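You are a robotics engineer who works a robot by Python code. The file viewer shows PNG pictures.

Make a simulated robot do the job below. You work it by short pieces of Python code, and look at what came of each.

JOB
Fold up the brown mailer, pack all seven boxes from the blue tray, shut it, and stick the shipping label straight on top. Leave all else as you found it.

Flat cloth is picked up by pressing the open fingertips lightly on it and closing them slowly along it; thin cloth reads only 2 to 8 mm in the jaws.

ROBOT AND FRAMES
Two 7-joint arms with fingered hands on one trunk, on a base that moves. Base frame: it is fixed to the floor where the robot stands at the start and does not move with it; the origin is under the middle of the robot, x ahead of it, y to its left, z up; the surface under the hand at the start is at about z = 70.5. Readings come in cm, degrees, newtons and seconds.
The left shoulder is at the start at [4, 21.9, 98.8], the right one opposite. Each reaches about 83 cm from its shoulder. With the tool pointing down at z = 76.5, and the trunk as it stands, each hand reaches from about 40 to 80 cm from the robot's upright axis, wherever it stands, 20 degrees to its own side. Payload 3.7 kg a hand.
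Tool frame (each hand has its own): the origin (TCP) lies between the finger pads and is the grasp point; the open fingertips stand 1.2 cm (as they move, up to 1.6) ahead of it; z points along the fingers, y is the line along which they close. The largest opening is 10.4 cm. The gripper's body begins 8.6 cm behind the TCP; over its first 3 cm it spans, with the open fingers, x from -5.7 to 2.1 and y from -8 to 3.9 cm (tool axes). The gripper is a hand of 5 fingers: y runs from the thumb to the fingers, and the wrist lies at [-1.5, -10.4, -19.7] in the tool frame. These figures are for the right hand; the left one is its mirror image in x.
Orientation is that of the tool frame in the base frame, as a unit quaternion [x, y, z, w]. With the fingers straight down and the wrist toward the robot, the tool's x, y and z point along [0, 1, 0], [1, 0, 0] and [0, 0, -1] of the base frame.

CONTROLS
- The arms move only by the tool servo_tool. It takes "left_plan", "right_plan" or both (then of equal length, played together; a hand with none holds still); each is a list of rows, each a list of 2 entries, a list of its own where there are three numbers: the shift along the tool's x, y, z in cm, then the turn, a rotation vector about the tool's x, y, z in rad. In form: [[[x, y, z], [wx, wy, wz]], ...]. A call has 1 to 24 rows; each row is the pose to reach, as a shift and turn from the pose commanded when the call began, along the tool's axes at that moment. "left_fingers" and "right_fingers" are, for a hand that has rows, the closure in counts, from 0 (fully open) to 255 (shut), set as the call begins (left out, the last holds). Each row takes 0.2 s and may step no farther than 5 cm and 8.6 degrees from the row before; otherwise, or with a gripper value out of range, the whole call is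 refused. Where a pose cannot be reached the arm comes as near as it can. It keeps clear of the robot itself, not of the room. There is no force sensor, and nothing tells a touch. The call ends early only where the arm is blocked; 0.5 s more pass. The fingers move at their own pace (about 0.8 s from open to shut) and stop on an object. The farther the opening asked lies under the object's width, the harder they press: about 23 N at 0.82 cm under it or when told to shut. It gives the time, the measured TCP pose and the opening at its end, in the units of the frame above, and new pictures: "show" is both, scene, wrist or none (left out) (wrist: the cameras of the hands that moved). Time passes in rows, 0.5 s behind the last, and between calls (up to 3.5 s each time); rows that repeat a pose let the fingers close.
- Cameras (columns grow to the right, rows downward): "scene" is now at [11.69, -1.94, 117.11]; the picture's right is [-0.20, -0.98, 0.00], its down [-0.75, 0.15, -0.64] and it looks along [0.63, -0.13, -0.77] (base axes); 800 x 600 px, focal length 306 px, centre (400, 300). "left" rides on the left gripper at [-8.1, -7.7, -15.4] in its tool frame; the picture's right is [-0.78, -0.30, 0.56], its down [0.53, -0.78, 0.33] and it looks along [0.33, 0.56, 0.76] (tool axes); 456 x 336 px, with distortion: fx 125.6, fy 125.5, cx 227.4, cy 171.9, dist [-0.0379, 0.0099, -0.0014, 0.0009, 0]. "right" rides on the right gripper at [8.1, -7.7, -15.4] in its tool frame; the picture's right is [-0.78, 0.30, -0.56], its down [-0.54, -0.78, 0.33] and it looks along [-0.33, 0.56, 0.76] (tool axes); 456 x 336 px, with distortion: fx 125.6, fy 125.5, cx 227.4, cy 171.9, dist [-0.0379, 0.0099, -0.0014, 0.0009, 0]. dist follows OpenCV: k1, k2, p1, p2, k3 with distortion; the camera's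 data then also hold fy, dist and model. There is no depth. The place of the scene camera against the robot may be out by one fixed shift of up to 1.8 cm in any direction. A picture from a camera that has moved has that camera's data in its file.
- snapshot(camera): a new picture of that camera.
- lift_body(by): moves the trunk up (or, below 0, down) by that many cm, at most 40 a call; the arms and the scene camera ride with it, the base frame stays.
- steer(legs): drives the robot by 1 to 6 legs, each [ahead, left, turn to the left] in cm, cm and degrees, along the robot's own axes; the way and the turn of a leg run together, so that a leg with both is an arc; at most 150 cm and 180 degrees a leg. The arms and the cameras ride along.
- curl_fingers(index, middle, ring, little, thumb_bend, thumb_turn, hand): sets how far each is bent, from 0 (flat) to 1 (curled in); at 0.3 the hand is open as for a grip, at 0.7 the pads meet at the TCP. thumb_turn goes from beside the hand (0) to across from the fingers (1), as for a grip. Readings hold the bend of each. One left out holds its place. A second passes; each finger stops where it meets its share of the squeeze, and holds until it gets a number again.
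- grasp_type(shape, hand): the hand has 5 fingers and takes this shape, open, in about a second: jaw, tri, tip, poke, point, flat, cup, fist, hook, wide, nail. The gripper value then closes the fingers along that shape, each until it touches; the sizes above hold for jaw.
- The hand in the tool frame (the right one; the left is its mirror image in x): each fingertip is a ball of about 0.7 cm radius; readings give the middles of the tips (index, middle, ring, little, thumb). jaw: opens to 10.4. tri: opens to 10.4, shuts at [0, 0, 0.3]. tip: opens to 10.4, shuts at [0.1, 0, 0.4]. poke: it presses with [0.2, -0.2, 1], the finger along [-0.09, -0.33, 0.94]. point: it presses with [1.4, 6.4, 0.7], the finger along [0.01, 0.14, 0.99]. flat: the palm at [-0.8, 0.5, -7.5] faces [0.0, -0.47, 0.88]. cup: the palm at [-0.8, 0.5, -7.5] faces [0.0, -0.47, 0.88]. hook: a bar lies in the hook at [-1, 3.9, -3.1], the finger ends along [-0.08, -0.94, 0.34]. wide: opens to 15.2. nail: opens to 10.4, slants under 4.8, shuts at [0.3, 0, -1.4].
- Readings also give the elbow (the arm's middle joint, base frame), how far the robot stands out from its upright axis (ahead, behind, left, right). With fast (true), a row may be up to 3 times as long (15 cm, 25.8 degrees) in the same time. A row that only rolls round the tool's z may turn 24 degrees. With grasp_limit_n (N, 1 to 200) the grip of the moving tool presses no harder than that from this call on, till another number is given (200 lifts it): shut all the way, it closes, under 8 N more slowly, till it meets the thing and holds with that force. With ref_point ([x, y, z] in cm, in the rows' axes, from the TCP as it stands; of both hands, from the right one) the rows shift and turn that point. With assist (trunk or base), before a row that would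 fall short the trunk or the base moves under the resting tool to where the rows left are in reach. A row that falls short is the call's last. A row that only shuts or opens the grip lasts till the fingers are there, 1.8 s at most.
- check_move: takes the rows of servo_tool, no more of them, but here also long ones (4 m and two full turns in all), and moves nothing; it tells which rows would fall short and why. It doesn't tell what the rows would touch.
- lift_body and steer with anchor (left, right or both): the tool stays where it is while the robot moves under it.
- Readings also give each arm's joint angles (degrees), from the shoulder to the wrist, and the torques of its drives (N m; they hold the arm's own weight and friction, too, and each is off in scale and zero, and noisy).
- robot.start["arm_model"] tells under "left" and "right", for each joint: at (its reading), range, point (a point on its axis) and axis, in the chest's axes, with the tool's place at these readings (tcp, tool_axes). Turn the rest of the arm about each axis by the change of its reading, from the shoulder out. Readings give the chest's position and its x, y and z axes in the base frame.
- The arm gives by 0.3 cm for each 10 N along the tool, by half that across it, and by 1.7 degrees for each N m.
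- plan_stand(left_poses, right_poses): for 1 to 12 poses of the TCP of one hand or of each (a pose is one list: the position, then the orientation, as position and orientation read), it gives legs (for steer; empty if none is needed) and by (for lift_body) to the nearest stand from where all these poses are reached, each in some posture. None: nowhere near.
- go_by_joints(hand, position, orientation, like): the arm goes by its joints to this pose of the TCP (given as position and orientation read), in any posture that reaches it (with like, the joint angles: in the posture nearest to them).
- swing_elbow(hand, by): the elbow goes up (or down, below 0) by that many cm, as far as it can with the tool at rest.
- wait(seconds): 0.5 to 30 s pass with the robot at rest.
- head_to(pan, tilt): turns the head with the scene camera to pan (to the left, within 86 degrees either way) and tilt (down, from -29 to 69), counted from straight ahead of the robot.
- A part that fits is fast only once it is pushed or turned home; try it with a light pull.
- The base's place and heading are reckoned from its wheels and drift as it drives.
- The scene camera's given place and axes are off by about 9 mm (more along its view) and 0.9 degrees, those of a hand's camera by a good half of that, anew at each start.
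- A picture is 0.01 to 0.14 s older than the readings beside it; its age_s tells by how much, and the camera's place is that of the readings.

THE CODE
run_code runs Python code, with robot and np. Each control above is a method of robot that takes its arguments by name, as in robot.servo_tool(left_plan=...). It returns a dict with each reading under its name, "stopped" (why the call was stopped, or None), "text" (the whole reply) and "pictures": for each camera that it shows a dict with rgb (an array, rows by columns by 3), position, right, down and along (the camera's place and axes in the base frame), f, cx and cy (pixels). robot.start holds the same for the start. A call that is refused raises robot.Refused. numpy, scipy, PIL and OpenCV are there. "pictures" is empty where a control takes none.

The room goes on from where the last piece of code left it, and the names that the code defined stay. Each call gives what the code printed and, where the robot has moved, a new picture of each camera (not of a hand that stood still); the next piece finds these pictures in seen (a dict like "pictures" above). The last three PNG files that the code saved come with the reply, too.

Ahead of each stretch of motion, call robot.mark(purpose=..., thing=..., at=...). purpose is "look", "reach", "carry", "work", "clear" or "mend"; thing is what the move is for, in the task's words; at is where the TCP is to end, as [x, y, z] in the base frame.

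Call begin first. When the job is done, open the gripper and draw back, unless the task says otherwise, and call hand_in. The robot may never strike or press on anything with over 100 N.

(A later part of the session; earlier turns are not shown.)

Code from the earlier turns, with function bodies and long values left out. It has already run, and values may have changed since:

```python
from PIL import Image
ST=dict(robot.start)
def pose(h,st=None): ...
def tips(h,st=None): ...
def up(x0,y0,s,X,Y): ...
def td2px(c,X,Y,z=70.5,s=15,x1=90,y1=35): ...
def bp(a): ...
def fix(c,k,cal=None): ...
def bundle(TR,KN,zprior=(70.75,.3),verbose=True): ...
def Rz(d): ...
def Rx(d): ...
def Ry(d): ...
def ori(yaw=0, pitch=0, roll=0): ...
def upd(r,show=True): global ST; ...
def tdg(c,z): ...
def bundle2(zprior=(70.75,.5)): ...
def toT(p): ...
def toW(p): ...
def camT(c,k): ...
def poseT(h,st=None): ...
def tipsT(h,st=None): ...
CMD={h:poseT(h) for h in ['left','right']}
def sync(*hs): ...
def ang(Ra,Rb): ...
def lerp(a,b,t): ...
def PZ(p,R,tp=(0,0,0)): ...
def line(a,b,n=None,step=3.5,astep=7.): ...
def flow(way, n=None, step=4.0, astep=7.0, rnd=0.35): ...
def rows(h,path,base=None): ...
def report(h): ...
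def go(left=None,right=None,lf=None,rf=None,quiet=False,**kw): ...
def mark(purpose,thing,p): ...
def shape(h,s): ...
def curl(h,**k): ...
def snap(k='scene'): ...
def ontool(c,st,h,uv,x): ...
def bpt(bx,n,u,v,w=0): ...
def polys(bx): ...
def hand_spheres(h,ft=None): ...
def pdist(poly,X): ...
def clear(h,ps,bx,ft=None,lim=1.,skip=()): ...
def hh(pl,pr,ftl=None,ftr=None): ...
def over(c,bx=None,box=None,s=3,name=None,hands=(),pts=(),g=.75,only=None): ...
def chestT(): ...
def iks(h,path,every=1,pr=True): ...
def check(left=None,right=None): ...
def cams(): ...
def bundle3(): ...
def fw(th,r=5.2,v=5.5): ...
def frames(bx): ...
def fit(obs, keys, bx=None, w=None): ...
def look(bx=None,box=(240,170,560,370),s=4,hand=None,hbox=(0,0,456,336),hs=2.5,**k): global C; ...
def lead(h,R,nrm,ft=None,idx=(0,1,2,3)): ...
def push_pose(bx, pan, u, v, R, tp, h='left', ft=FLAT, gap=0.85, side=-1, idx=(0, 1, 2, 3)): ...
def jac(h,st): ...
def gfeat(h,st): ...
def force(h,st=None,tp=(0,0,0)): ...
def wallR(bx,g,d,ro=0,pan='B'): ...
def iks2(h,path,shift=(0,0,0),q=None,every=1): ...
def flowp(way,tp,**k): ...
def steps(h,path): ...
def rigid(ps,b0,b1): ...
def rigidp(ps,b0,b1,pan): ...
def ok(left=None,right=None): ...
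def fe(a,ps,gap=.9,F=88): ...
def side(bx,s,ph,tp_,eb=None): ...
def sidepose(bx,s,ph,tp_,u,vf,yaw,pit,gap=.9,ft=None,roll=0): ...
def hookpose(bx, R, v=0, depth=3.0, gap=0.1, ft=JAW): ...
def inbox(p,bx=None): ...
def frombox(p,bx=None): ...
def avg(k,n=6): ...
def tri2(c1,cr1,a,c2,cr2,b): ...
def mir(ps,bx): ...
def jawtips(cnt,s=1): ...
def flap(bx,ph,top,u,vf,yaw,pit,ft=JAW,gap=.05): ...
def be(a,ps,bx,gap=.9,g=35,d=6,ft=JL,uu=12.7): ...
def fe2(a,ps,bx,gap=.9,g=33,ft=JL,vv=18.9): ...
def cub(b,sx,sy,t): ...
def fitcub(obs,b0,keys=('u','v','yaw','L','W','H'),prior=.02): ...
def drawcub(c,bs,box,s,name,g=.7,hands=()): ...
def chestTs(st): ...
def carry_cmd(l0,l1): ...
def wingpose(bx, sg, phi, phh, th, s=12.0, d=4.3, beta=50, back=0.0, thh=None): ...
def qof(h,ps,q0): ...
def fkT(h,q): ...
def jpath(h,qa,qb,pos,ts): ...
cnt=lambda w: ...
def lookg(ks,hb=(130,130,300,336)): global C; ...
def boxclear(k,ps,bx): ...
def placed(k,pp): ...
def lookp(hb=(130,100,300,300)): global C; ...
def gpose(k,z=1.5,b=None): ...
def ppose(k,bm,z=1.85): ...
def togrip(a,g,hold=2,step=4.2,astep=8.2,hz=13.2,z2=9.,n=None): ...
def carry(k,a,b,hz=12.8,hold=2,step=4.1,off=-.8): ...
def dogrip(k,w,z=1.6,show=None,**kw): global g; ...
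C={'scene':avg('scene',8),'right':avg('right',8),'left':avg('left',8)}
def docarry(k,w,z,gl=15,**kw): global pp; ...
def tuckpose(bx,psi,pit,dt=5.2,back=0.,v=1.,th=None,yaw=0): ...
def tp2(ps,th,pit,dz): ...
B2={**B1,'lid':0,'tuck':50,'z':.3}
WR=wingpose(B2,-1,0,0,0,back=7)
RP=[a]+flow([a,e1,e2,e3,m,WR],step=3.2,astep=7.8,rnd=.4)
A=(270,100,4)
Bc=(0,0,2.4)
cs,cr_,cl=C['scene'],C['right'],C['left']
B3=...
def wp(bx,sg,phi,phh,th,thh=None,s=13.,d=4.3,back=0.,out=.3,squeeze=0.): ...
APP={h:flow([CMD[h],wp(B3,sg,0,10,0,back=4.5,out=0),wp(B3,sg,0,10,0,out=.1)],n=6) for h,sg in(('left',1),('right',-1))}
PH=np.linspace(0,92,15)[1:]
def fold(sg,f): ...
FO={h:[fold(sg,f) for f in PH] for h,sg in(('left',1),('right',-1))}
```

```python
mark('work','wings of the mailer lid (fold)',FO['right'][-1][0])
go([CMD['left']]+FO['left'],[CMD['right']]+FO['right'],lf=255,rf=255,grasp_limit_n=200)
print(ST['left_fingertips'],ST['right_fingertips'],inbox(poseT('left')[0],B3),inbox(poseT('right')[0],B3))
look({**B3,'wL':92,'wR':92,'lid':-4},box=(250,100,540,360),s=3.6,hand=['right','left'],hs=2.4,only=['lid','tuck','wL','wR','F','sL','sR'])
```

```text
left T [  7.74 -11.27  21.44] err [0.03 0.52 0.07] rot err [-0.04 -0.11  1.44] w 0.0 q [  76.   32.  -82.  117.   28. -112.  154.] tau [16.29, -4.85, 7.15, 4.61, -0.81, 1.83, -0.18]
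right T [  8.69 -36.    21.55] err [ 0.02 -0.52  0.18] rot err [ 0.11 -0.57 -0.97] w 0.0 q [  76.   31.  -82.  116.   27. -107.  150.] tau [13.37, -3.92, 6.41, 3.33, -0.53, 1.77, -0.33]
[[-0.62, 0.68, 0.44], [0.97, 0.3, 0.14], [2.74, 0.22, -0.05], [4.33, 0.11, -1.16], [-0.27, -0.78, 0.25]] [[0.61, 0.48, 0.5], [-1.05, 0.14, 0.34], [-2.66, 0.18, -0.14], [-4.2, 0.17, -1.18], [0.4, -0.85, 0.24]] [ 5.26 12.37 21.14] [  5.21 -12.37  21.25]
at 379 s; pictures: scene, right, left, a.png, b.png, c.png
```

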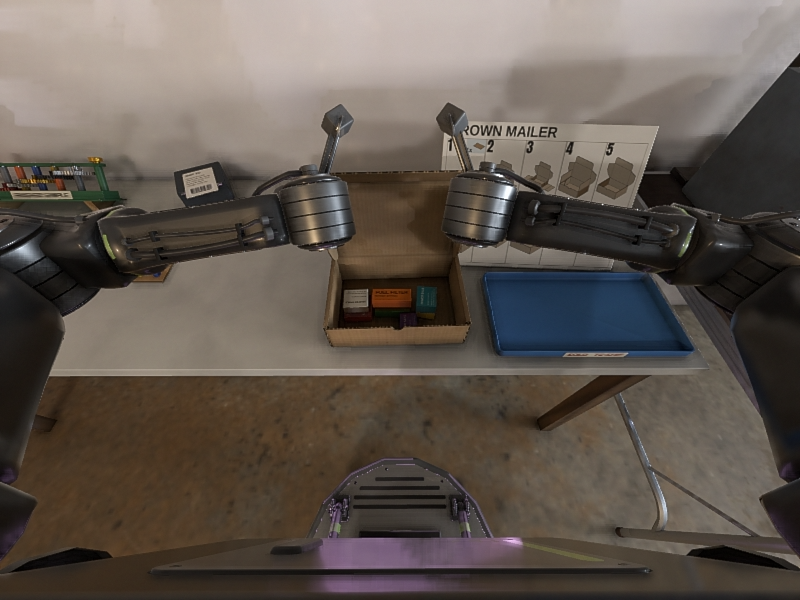

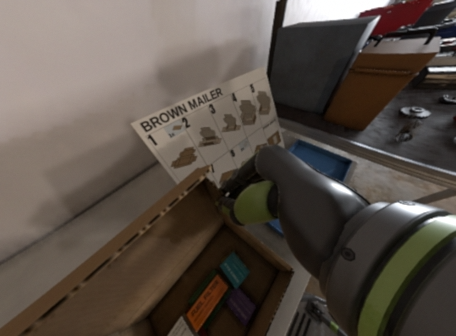

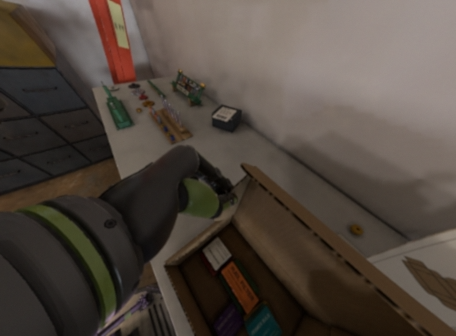

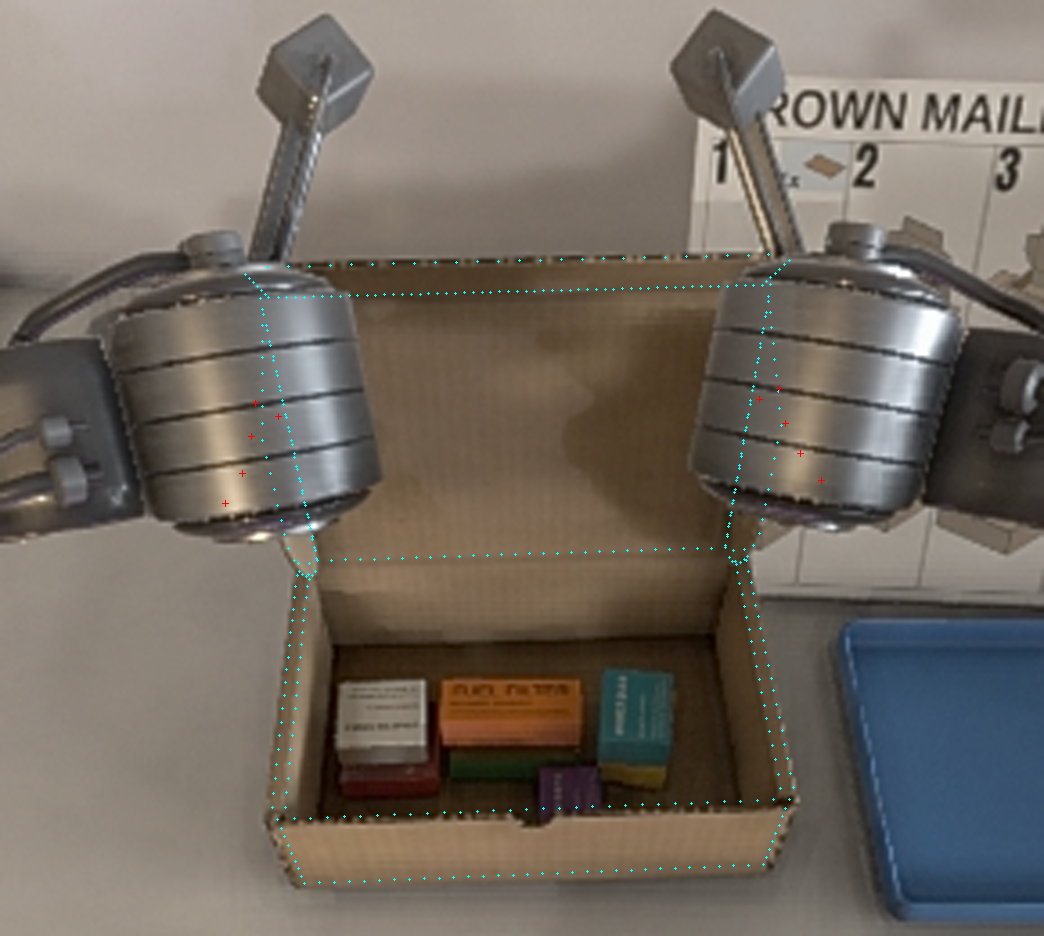

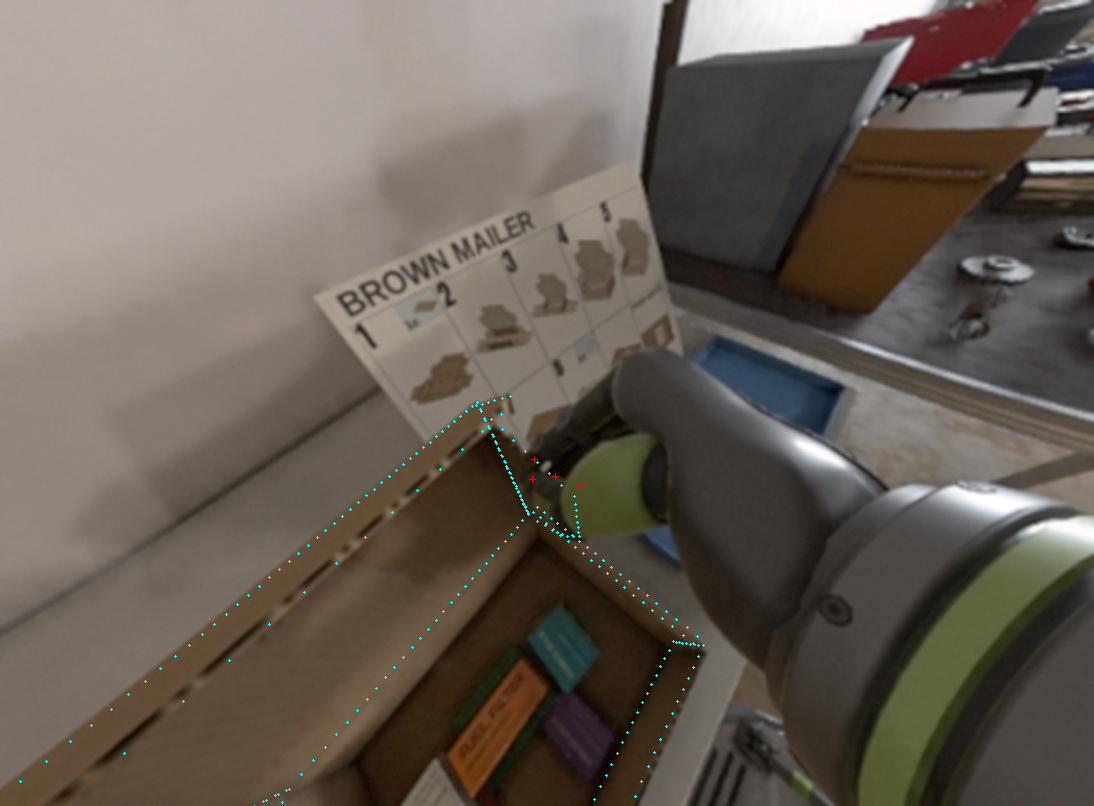

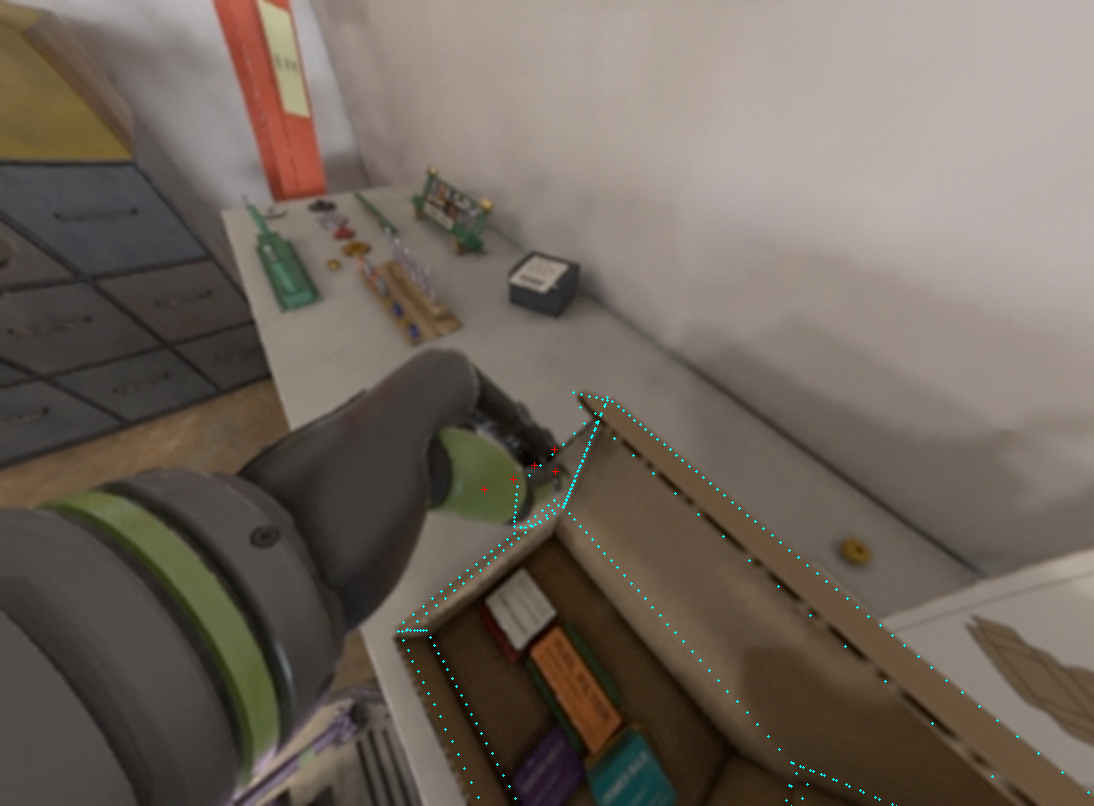

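```python
cs=avg('scene',10);cr_=avg('right',8);cl=avg('left',8);C=dict(scene=cs,right=cr_,left=cl)
B4={**B3,'u':2.85,'wL':90,'wR':90,'lid':-4}
o1=np.hstack([over(cs,None,(318,238,350,285),16,g=.7),over(cs,None,(440,235,472,282),16,g=.7)])
o2=np.hstack([over(cs,B4,(318,238,350,285),16,g=.7,only=['wL','sL']),over(cs,B4,(440,235,472,282),16,g=.7,only=['wR','sR'])])
Image.fromarray(o1).save('a.png');Image.fromarray(o2).save('b.png')
Image.fromarray(np.hstack([over(cl,None,(190,160,270,250),7,g=.5),over(cr_,None,(186,160,266,250),7,g=.5)])).save('c.png')
for h in('left','right'): print(inbox(tipsT(h),B4).round(2))
```

```text
[[ 6.35 12.7  21.2 ]
 [ 4.91 12.89 20.41]
 [ 3.51 13.39 19.41]
 [ 1.69 14.03 19.24]
 [ 5.43 11.51 21.12]]
[[  6.25 -12.51  21.27]
 [  4.86 -12.74  20.31]
 [  3.47 -13.37  19.63]
 [  1.76 -14.09  19.42]
 [  5.43 -11.42  21.33]]
at 379 s; pictures: a.png, b.png, c.png
```

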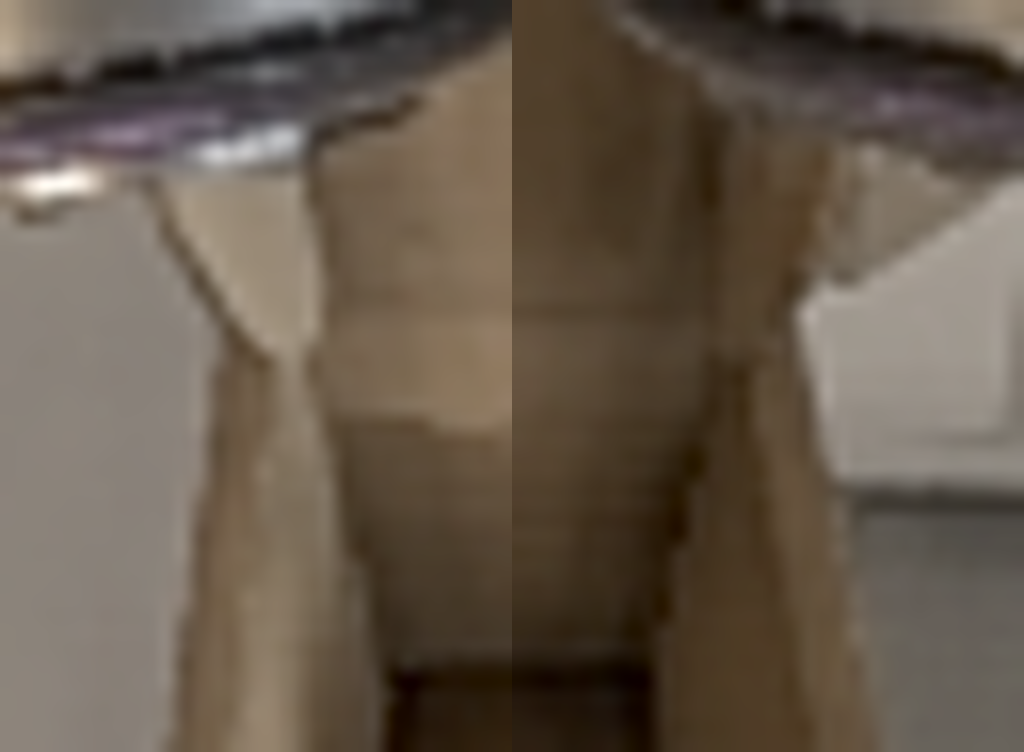

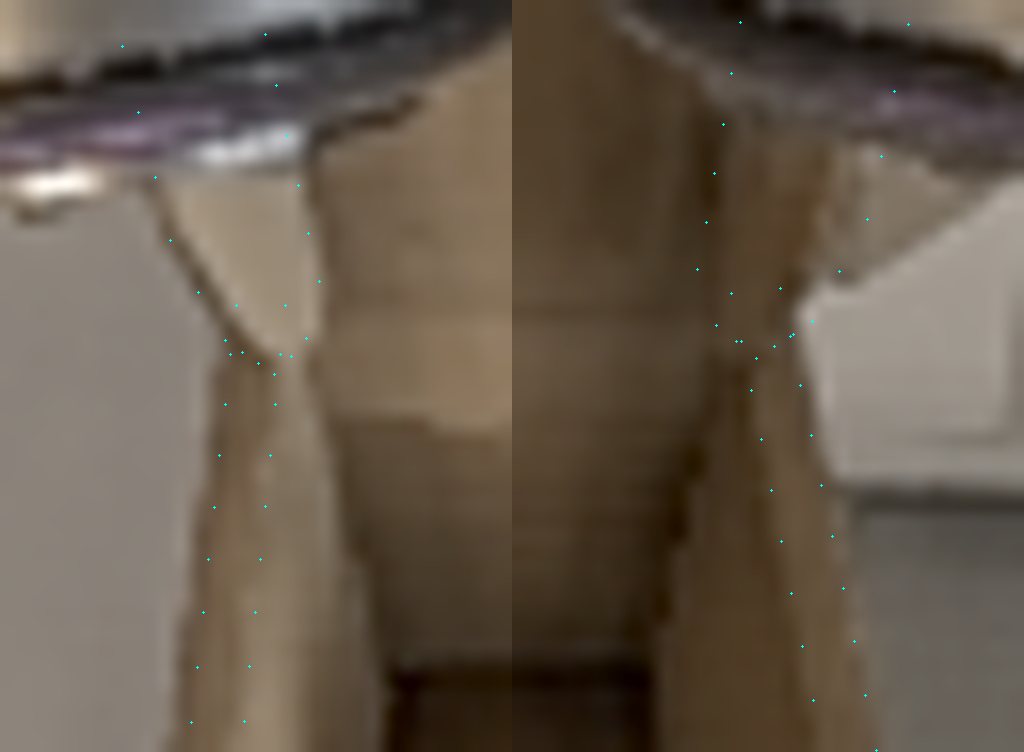

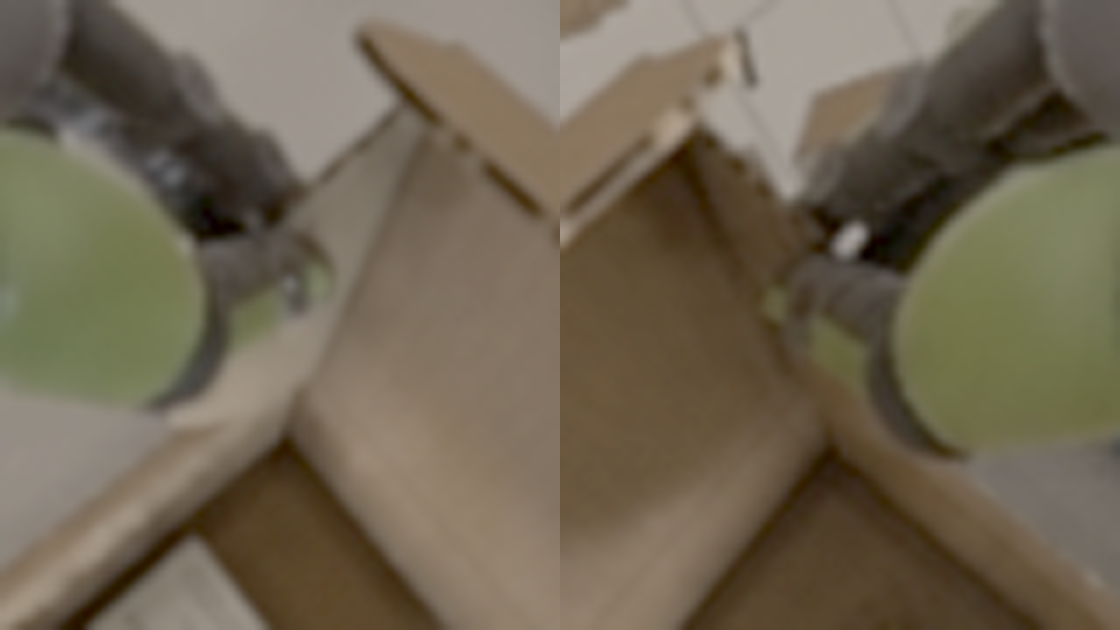

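```python
def low(sg,th): return wp(B4,sg,92,np.interp(th,[-4,50],[66,62]),th,thh=(th+4)*.72,s=13.,d=4.3,squeeze=np.interp(th,[-4,6,50],[.4,.8,.7]))
TH_=np.linspace(-4,51,15)[1:]
LO={h:[low(sg,t) for t in TH_] for h,sg in(('left',1),('right',-1))}
for h,sg in(('left',1),('right',-1)):
    print(h,steps(h,LO[h]),[clear(h,p,{**B4,'wL':92,'wR':92,'lid':t},ft=np.array(ST[h+'_fingertips']),lim=1.,skip=('wL','wR')) for p,t in zip(LO[h],TH_)])
print([hh(a,b,jawtips(250,-1),jawtips(250))[0] for a,b in zip(LO['left'],LO['right'])][::4],TH_[8])
if ok(LO['left'],LO['right']):
    mark('work','mailer lid (lower, wings inside the walls)',LO['right'][-1][0])
    go(LO['left'][:9],LO['right'][:9])
    print(inbox(poseT('left')[0],B4),inbox(poseT('right')[0],B4))
    look({**B4,'lid':TH_[8]},box=(280,170,520,380),s=4.4,hand=['right','left'],hs=2.4,only=['lid','tuck','wL','wR','F','sL','sR'])
```

```text
left (np.float64(1.07), np.float64(2.84), 14) [[], [], [], [], [], [], [], [], [], [], [], [], [], ['eFL/lit 0.7', 'oL/lit 0.3', 'sL/lit 0.3', 'iL/lit 0.7']]
right (np.float64(1.08), np.float64(2.84), 14) [[], [], [], [], [], [], [], [], [], [], [], [], [], ['eFR/lit 0.9', 'oR/lit 0.5', 'sR/lit 0.5', 'iR/lit 0.8']]
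[np.float64(5.4), np.float64(5.6), np.float64(6.4), np.float64(7.2)] 31.357142857142854
{'left hand would fall short': 'row 6, 7, 8, 9, 10 (row 6: joint 6, 7 at its end (1 is at the shoulder); short by 0.7 cm and 2.0 degrees; another posture of the arm reaches the last pose; with assist the robot looks for a place from which the rows are in reach)'}
at 379 s; pictures: scene
```

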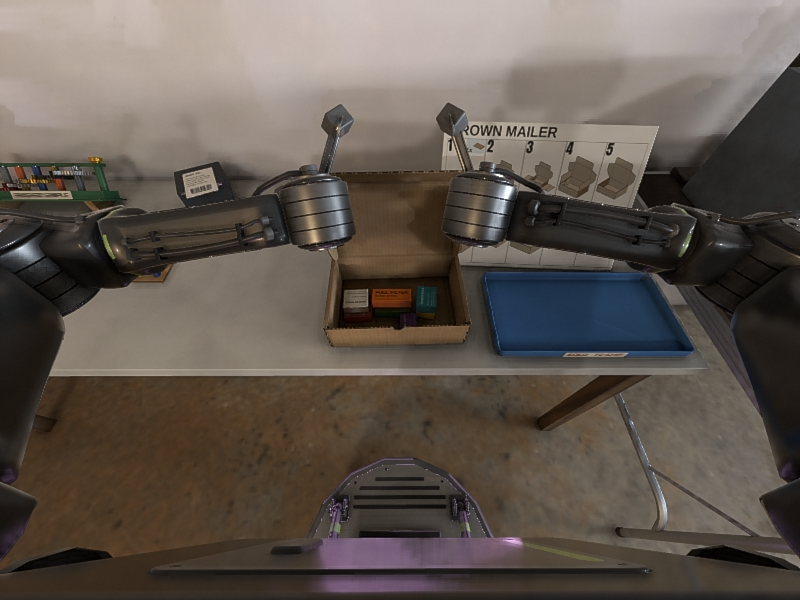

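```python
def low(sg,th,k=.72,e=62): return wp(B4,sg,92,np.interp(th,[-4,25,50],[66,e+1,e]),th,thh=(th+4)*k,s=13.,d=4.3,squeeze=np.interp(th,[-4,6,50],[.4,.8,.7]))
for k_,e in[(.72,58),(.55,60),(.5,57),(.4,58),(.3,58)]:
    LO={h:[low(sg,t,k_,e) for t in TH_] for h,sg in(('left',1),('right',-1))}
    print(k_,e,ok(LO['left'],LO['right']))
print(ST['left_elbow'],ST['right_elbow'])
```

```text
0.72 58 True
0.55 60 True
0.5 57 True
0.4 58 True
0.3 58 True
[28.89, -4.32, 103.44] [38.57, -76.98, 103.66]
at 379 s; pictures: scene
```

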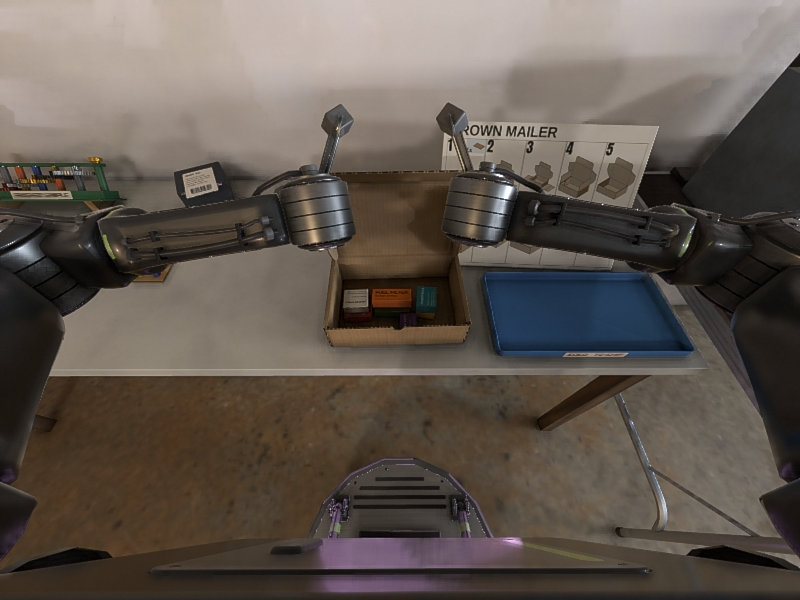

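```python
LO={h:[low(sg,t,.55,60) for t in TH_] for h,sg in(('left',1),('right',-1))}
mark('work','mailer lid (lower, wings inside the walls)',LO['right'][-1][0])
go(LO['left'][:9],LO['right'][:9],grasp_limit_n=16)
print(inbox(poseT('left')[0],B4),inbox(poseT('right')[0],B4))
look({**B4,'lid':TH_[8]},box=(280,170,520,380),s=4.4,hand=['right','left'],hs=2.4,only=['lid','tuck','wL','wR','F','sL','sR'])
```

```text
left T [  0.43 -11.86  17.48] err [-0.11  0.56  0.52] rot err [-0.34 -0.47  1.9 ] w 0.0 q [  54.   34.  -88.  132.  -16. -116.  155.] tau [10.56, -5.95, 3.57, 6.29, -0.12, 3.01, -0.44]
right T [  1.4  -36.14  17.36] err [-0.08 -0.72  0.4 ] rot err [ 0.65 -0.49 -1.68] w 0.0 q [  61.   36.  -94.  131.  -11. -111.  160.] tau [8.15, -3.65, 3.42, 4.09, -0.07, 2.49, -0.58]
[-1.94 12.08 17.18] [ -1.95 -12.22  17.06]
at 382 s; pictures: scene, right, left, a.png, b.png, c.png
```

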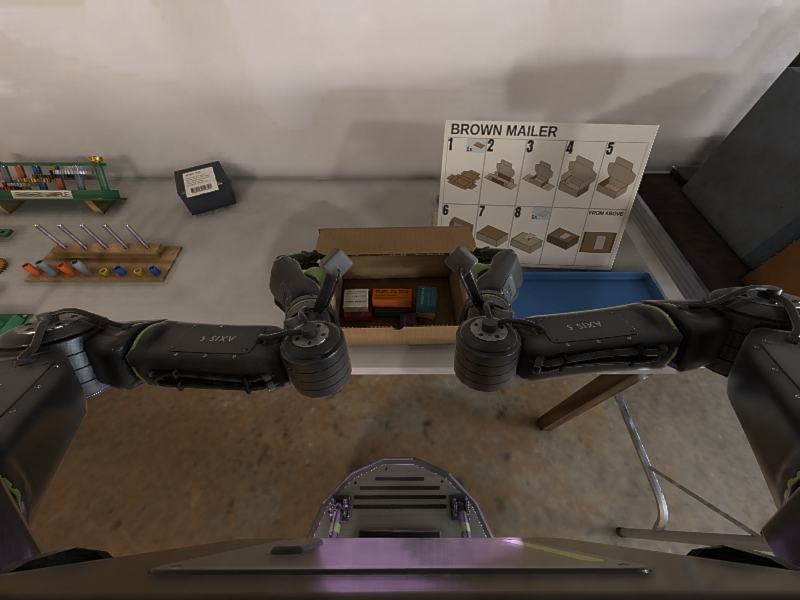

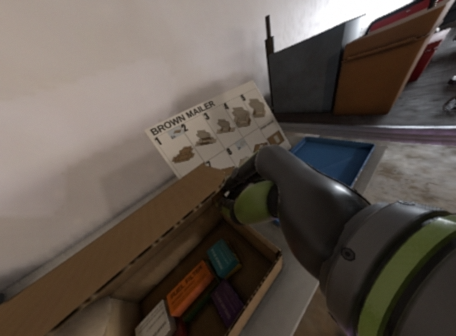

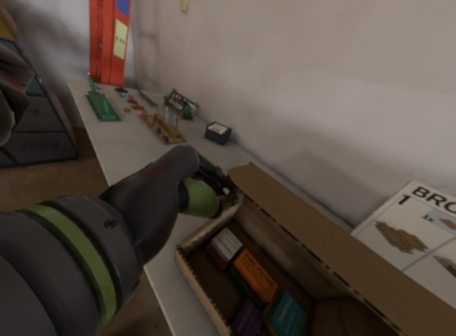

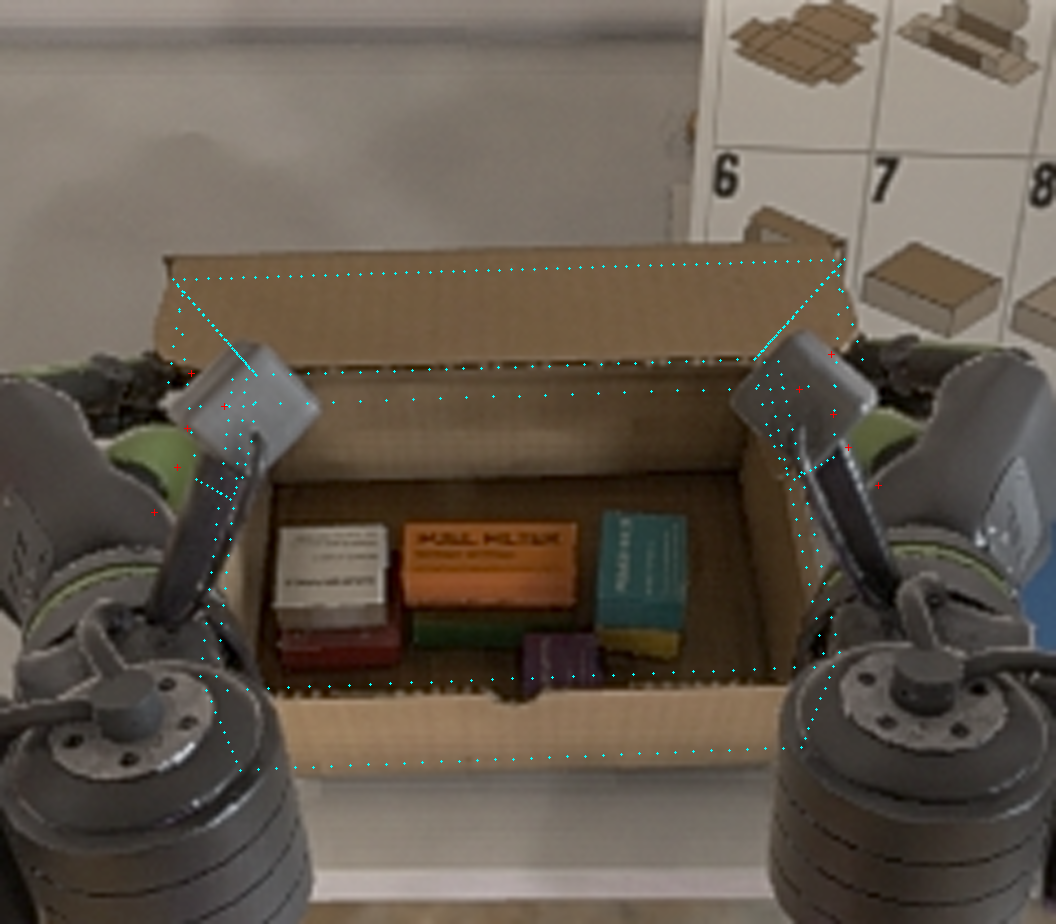

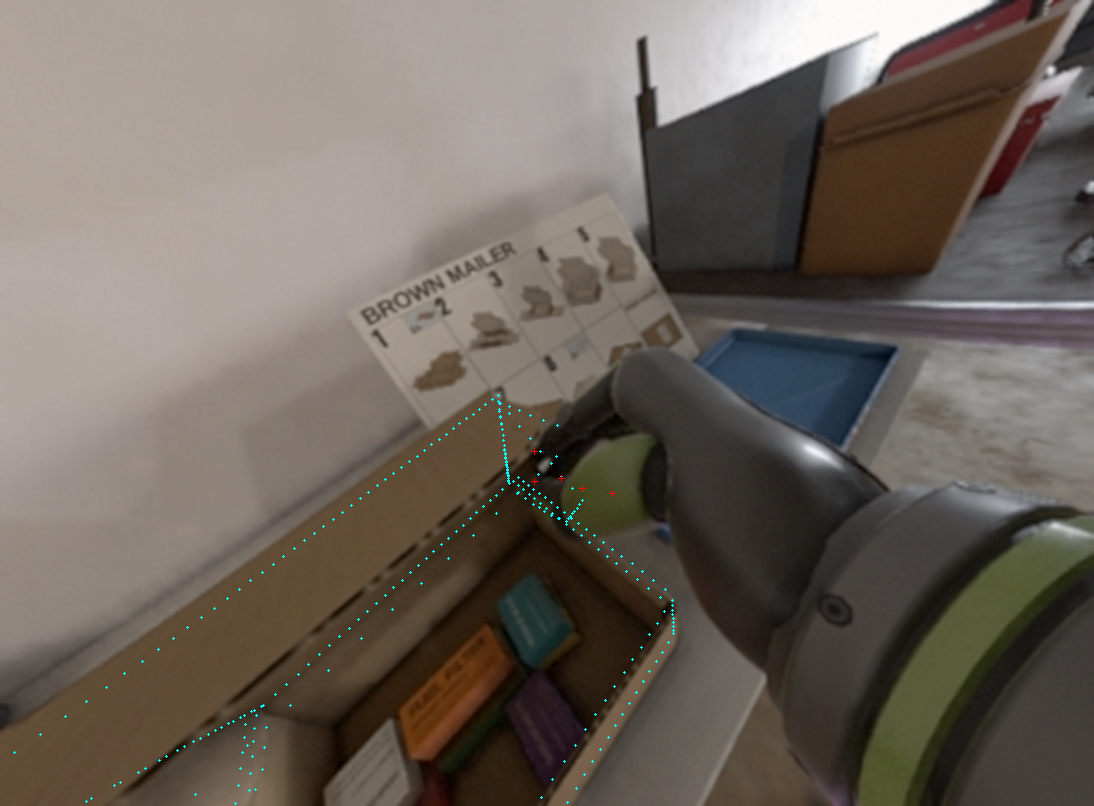

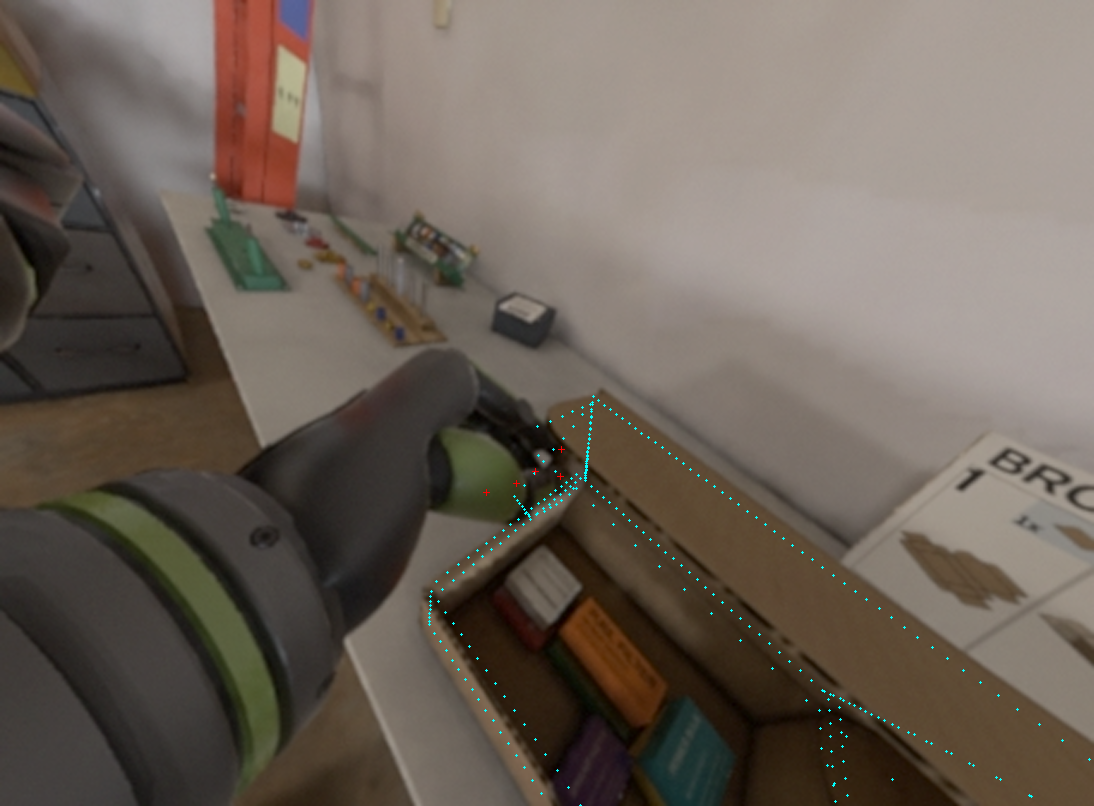

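```python
cs=avg('scene',6);cr_=avg('right',10);cl=avg('left',10)
A=(280,170,4.4);Bc=(0,0,2.4)
B5=fit([(cs,A,[('lid',33.2,12.1,165,259),('lid',33.2,-12.1,845,240),('F',-16.35,0,520,693),('B',8.6,12.4,273,484),('B',8.6,-12.4,740,470)]),
(cr_,Bc,[('lid',33.2,-12.1,497,389),('F',-16.35,-12.9,672,636)]),(cl,Bc,[('lid',33.2,12.1,601,389),('F',-16.35,12.9,425,620)])],['u','v','yaw','lid','z'],{**B4,'lid':27})
Image.fromarray(np.vstack([over(cr_,None,(40,266,180,336),8,g=.45),over(cr_,B5,(40,266,180,336),8,g=.45,only=['wL','sL'])])).save('a.png')
Image.fromarray(np.vstack([over(cl,None,(280,266,420,336),8,g=.45),over(cl,B5,(280,266,420,336),8,g=.45,only=['wR','sR'])])).save('b.png')
for h in('left','right'):
    Rl_,tl=frames(B5)['lid'];print((tipsT(h)-tl)@Rl_-[16.4,0,0],ST[h+'_fingertips'])
```

```text
{'u': 2.35, 'v': -23.84, 'yaw': 1.93, 'lid': 27.13, 'z': 0.0} rms 3.25 max 11.0
[[13.16 12.25  3.11]
 [12.55 12.57  5.13]
 [11.87 13.1   6.48]
 [11.85 13.99  8.23]
 [13.23 11.    4.47]] [[-0.9, 0.79, 0.62], [1.09, 0.2, 0.1], [2.67, 0.1, -0.11], [4.33, 0.11, -1.16], [-0.34, -0.94, 0.29]]
[[ 13.16 -12.36   3.06]
 [ 12.42 -12.5    5.25]
 [ 11.67 -13.2    6.44]
 [ 11.73 -14.26   8.  ]
 [ 13.1  -11.06   4.41]] [[1.0, 0.68, 0.49], [-1.11, -0.16, 0.05], [-2.67, -0.04, -0.09], [-4.2, 0.17, -1.18], [0.41, -1.09, 0.31]]
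at 382 s; pictures: a.png, b.png
```

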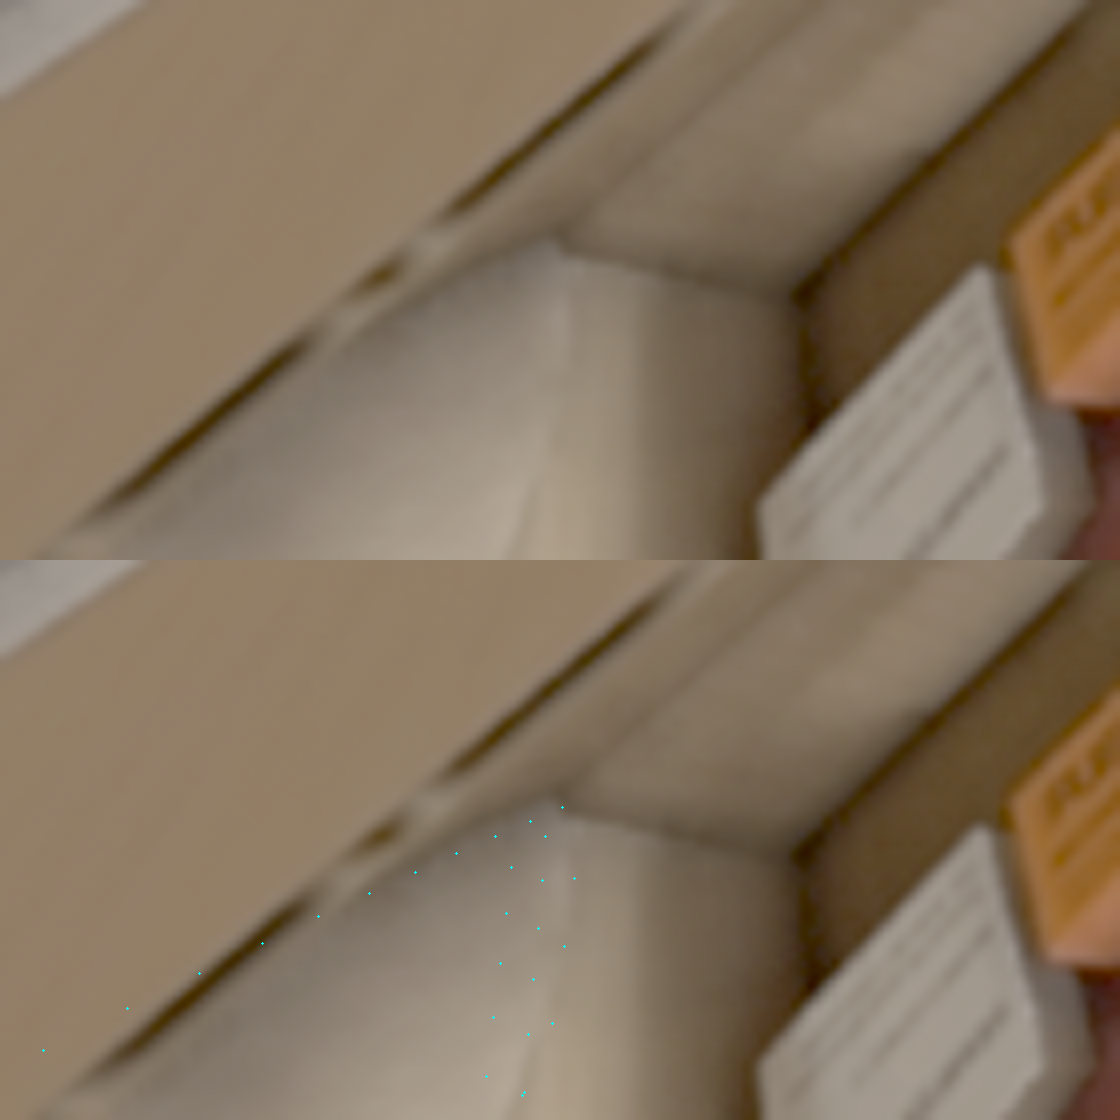

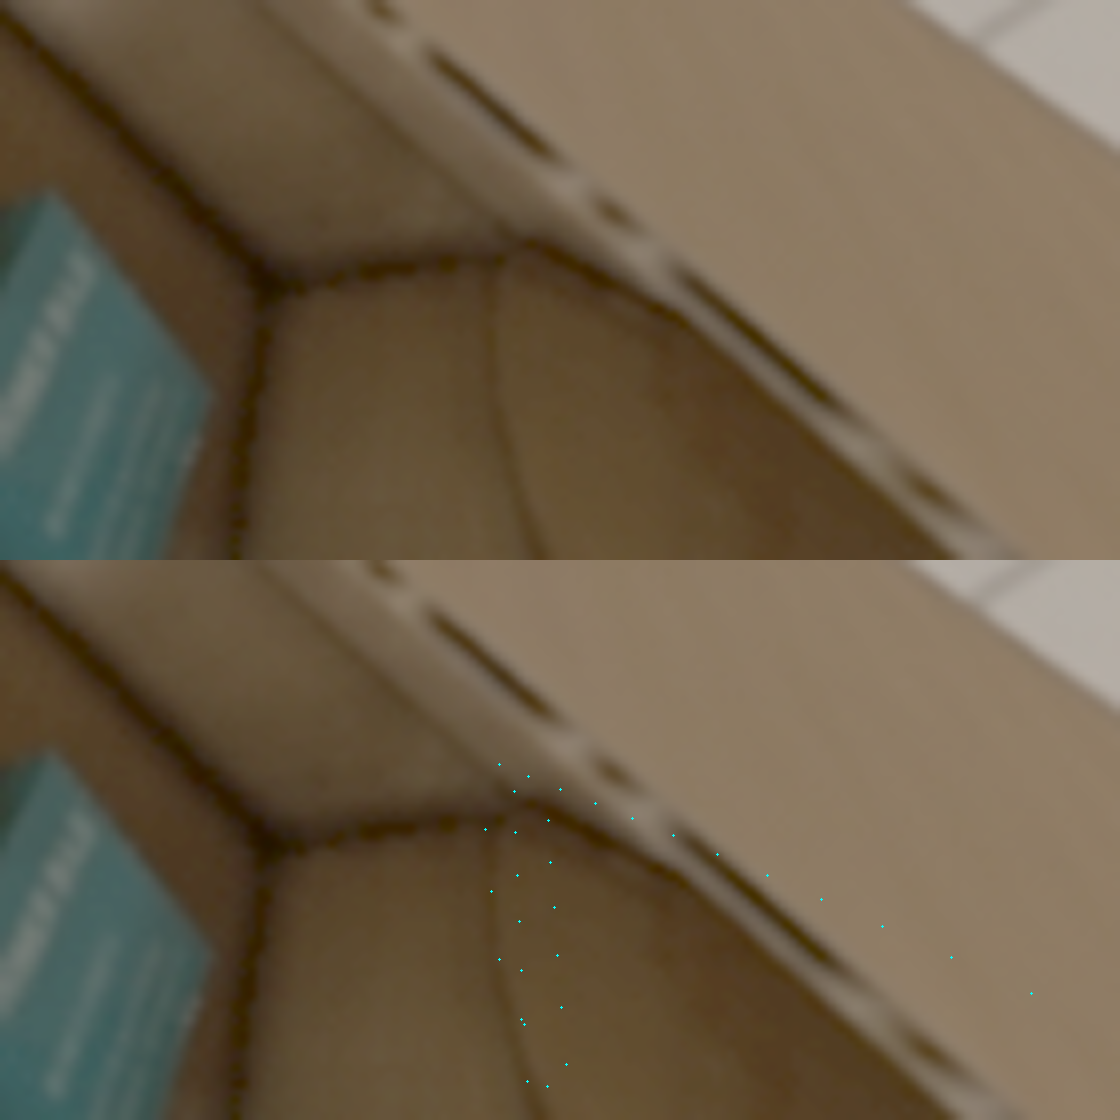

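```python
B5={**B5,'u':2.45,'z':.1,'wL':92,'wR':92}
def low2(sg,th,kk=.8): 
    p,R=wp(B5,sg,92,np.interp(th,[27,53],[61,59]),th,thh=19.4+(th-27)*kk,s=13.05,d=4.4,squeeze=np.interp(th,[27,53],[.75,.55]));return (p+[0,0,-.42],R)
TH2=np.linspace(27,53,8)
LO={h:[low2(sg,t) for t in TH2[1:]] for h,sg in(('left',1),('right',-1))}
print(low2(1,27)[0]-CMD['left'][0],low2(-1,27)[0]-CMD['right'][0])
for h,sg in(('left',1),('right',-1)):
    print(h,steps(h,LO[h]),[clear(h,(p[0]+[0,sg*.55,.42],p[1]),{**B5,'lid':t},ft=np.array(ST[h+'_fingertips']),lim=2.,skip=('wL','wR','lid','eFL','eFR','iL','iR','oL','oR')) for p,t in zip(LO[h],TH2[1:])])
print(ok(LO['left'],LO['right']))
```

```text
[0.27 0.03 0.15] [0.11 0.05 0.15]
left (np.float64(0.89), np.float64(2.99), 7) [[], [], [], ['tuck/thP 2.0'], ['tuck/thP 1.9', 'sL/lit 1.9'], ['tuck/thP 1.8', 'sL/lit 1.1'], ['tuck/thP 1.8', 'sL/lit 0.6']]
right (np.float64(0.89), np.float64(2.99), 7) [[], [], [], ['tuck/thP 2.0'], ['tuck/thP 1.9'], ['tuck/thP 1.8', 'sR/lit 1.3'], ['tuck/thP 1.8', 'sR/lit 0.7']]
True
at 382 s; pictures: scene
```

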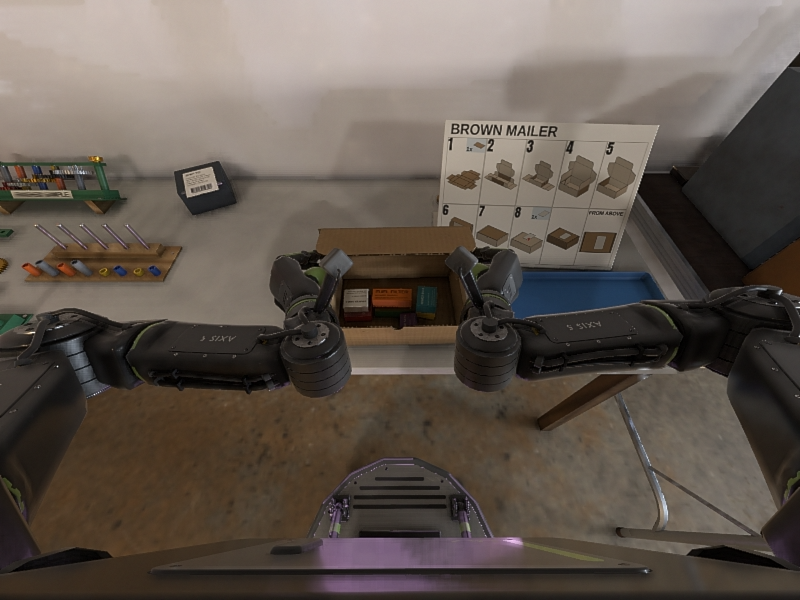

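```python
mark('work','mailer lid (lower, wings inside the walls)',LO['right'][-1][0])
go(LO['left'],LO['right'])
print(inbox(poseT('left')[0],B5),inbox(poseT('right')[0],B5))
look({**B5,'lid':53},box=(280,200,520,410),s=4.4,hand=['right','left'],hs=2.4,only=['lid','tuck','wL','wR','F','sL','sR'])
```

```text
left T [ -2.46 -11.65  12.18] err [-0.05  0.65  0.37] rot err [-1.01 -0.83  1.58] w 0.0 q [  35.   35.  -94.  119.  -56. -107.  164.] tau [8.02, -4.4, 1.85, 6.65, -0.74, 2.77, -0.51]
right T [ -1.64 -36.38  11.98] err [-0.01 -0.7   0.17] rot err [ 1.09  0.04 -1.46] w 0.0 q [  41.   36.  -99.  119.  -52. -106.  168.] tau [8.47, -2.84, 2.62, 6.2, -1.51, 2.17, -0.4]
[-4.5  12.35 12.08] [ -4.51 -12.4   11.88]
at 385 s; pictures: scene, right, left, a.png, b.png, c.png
```

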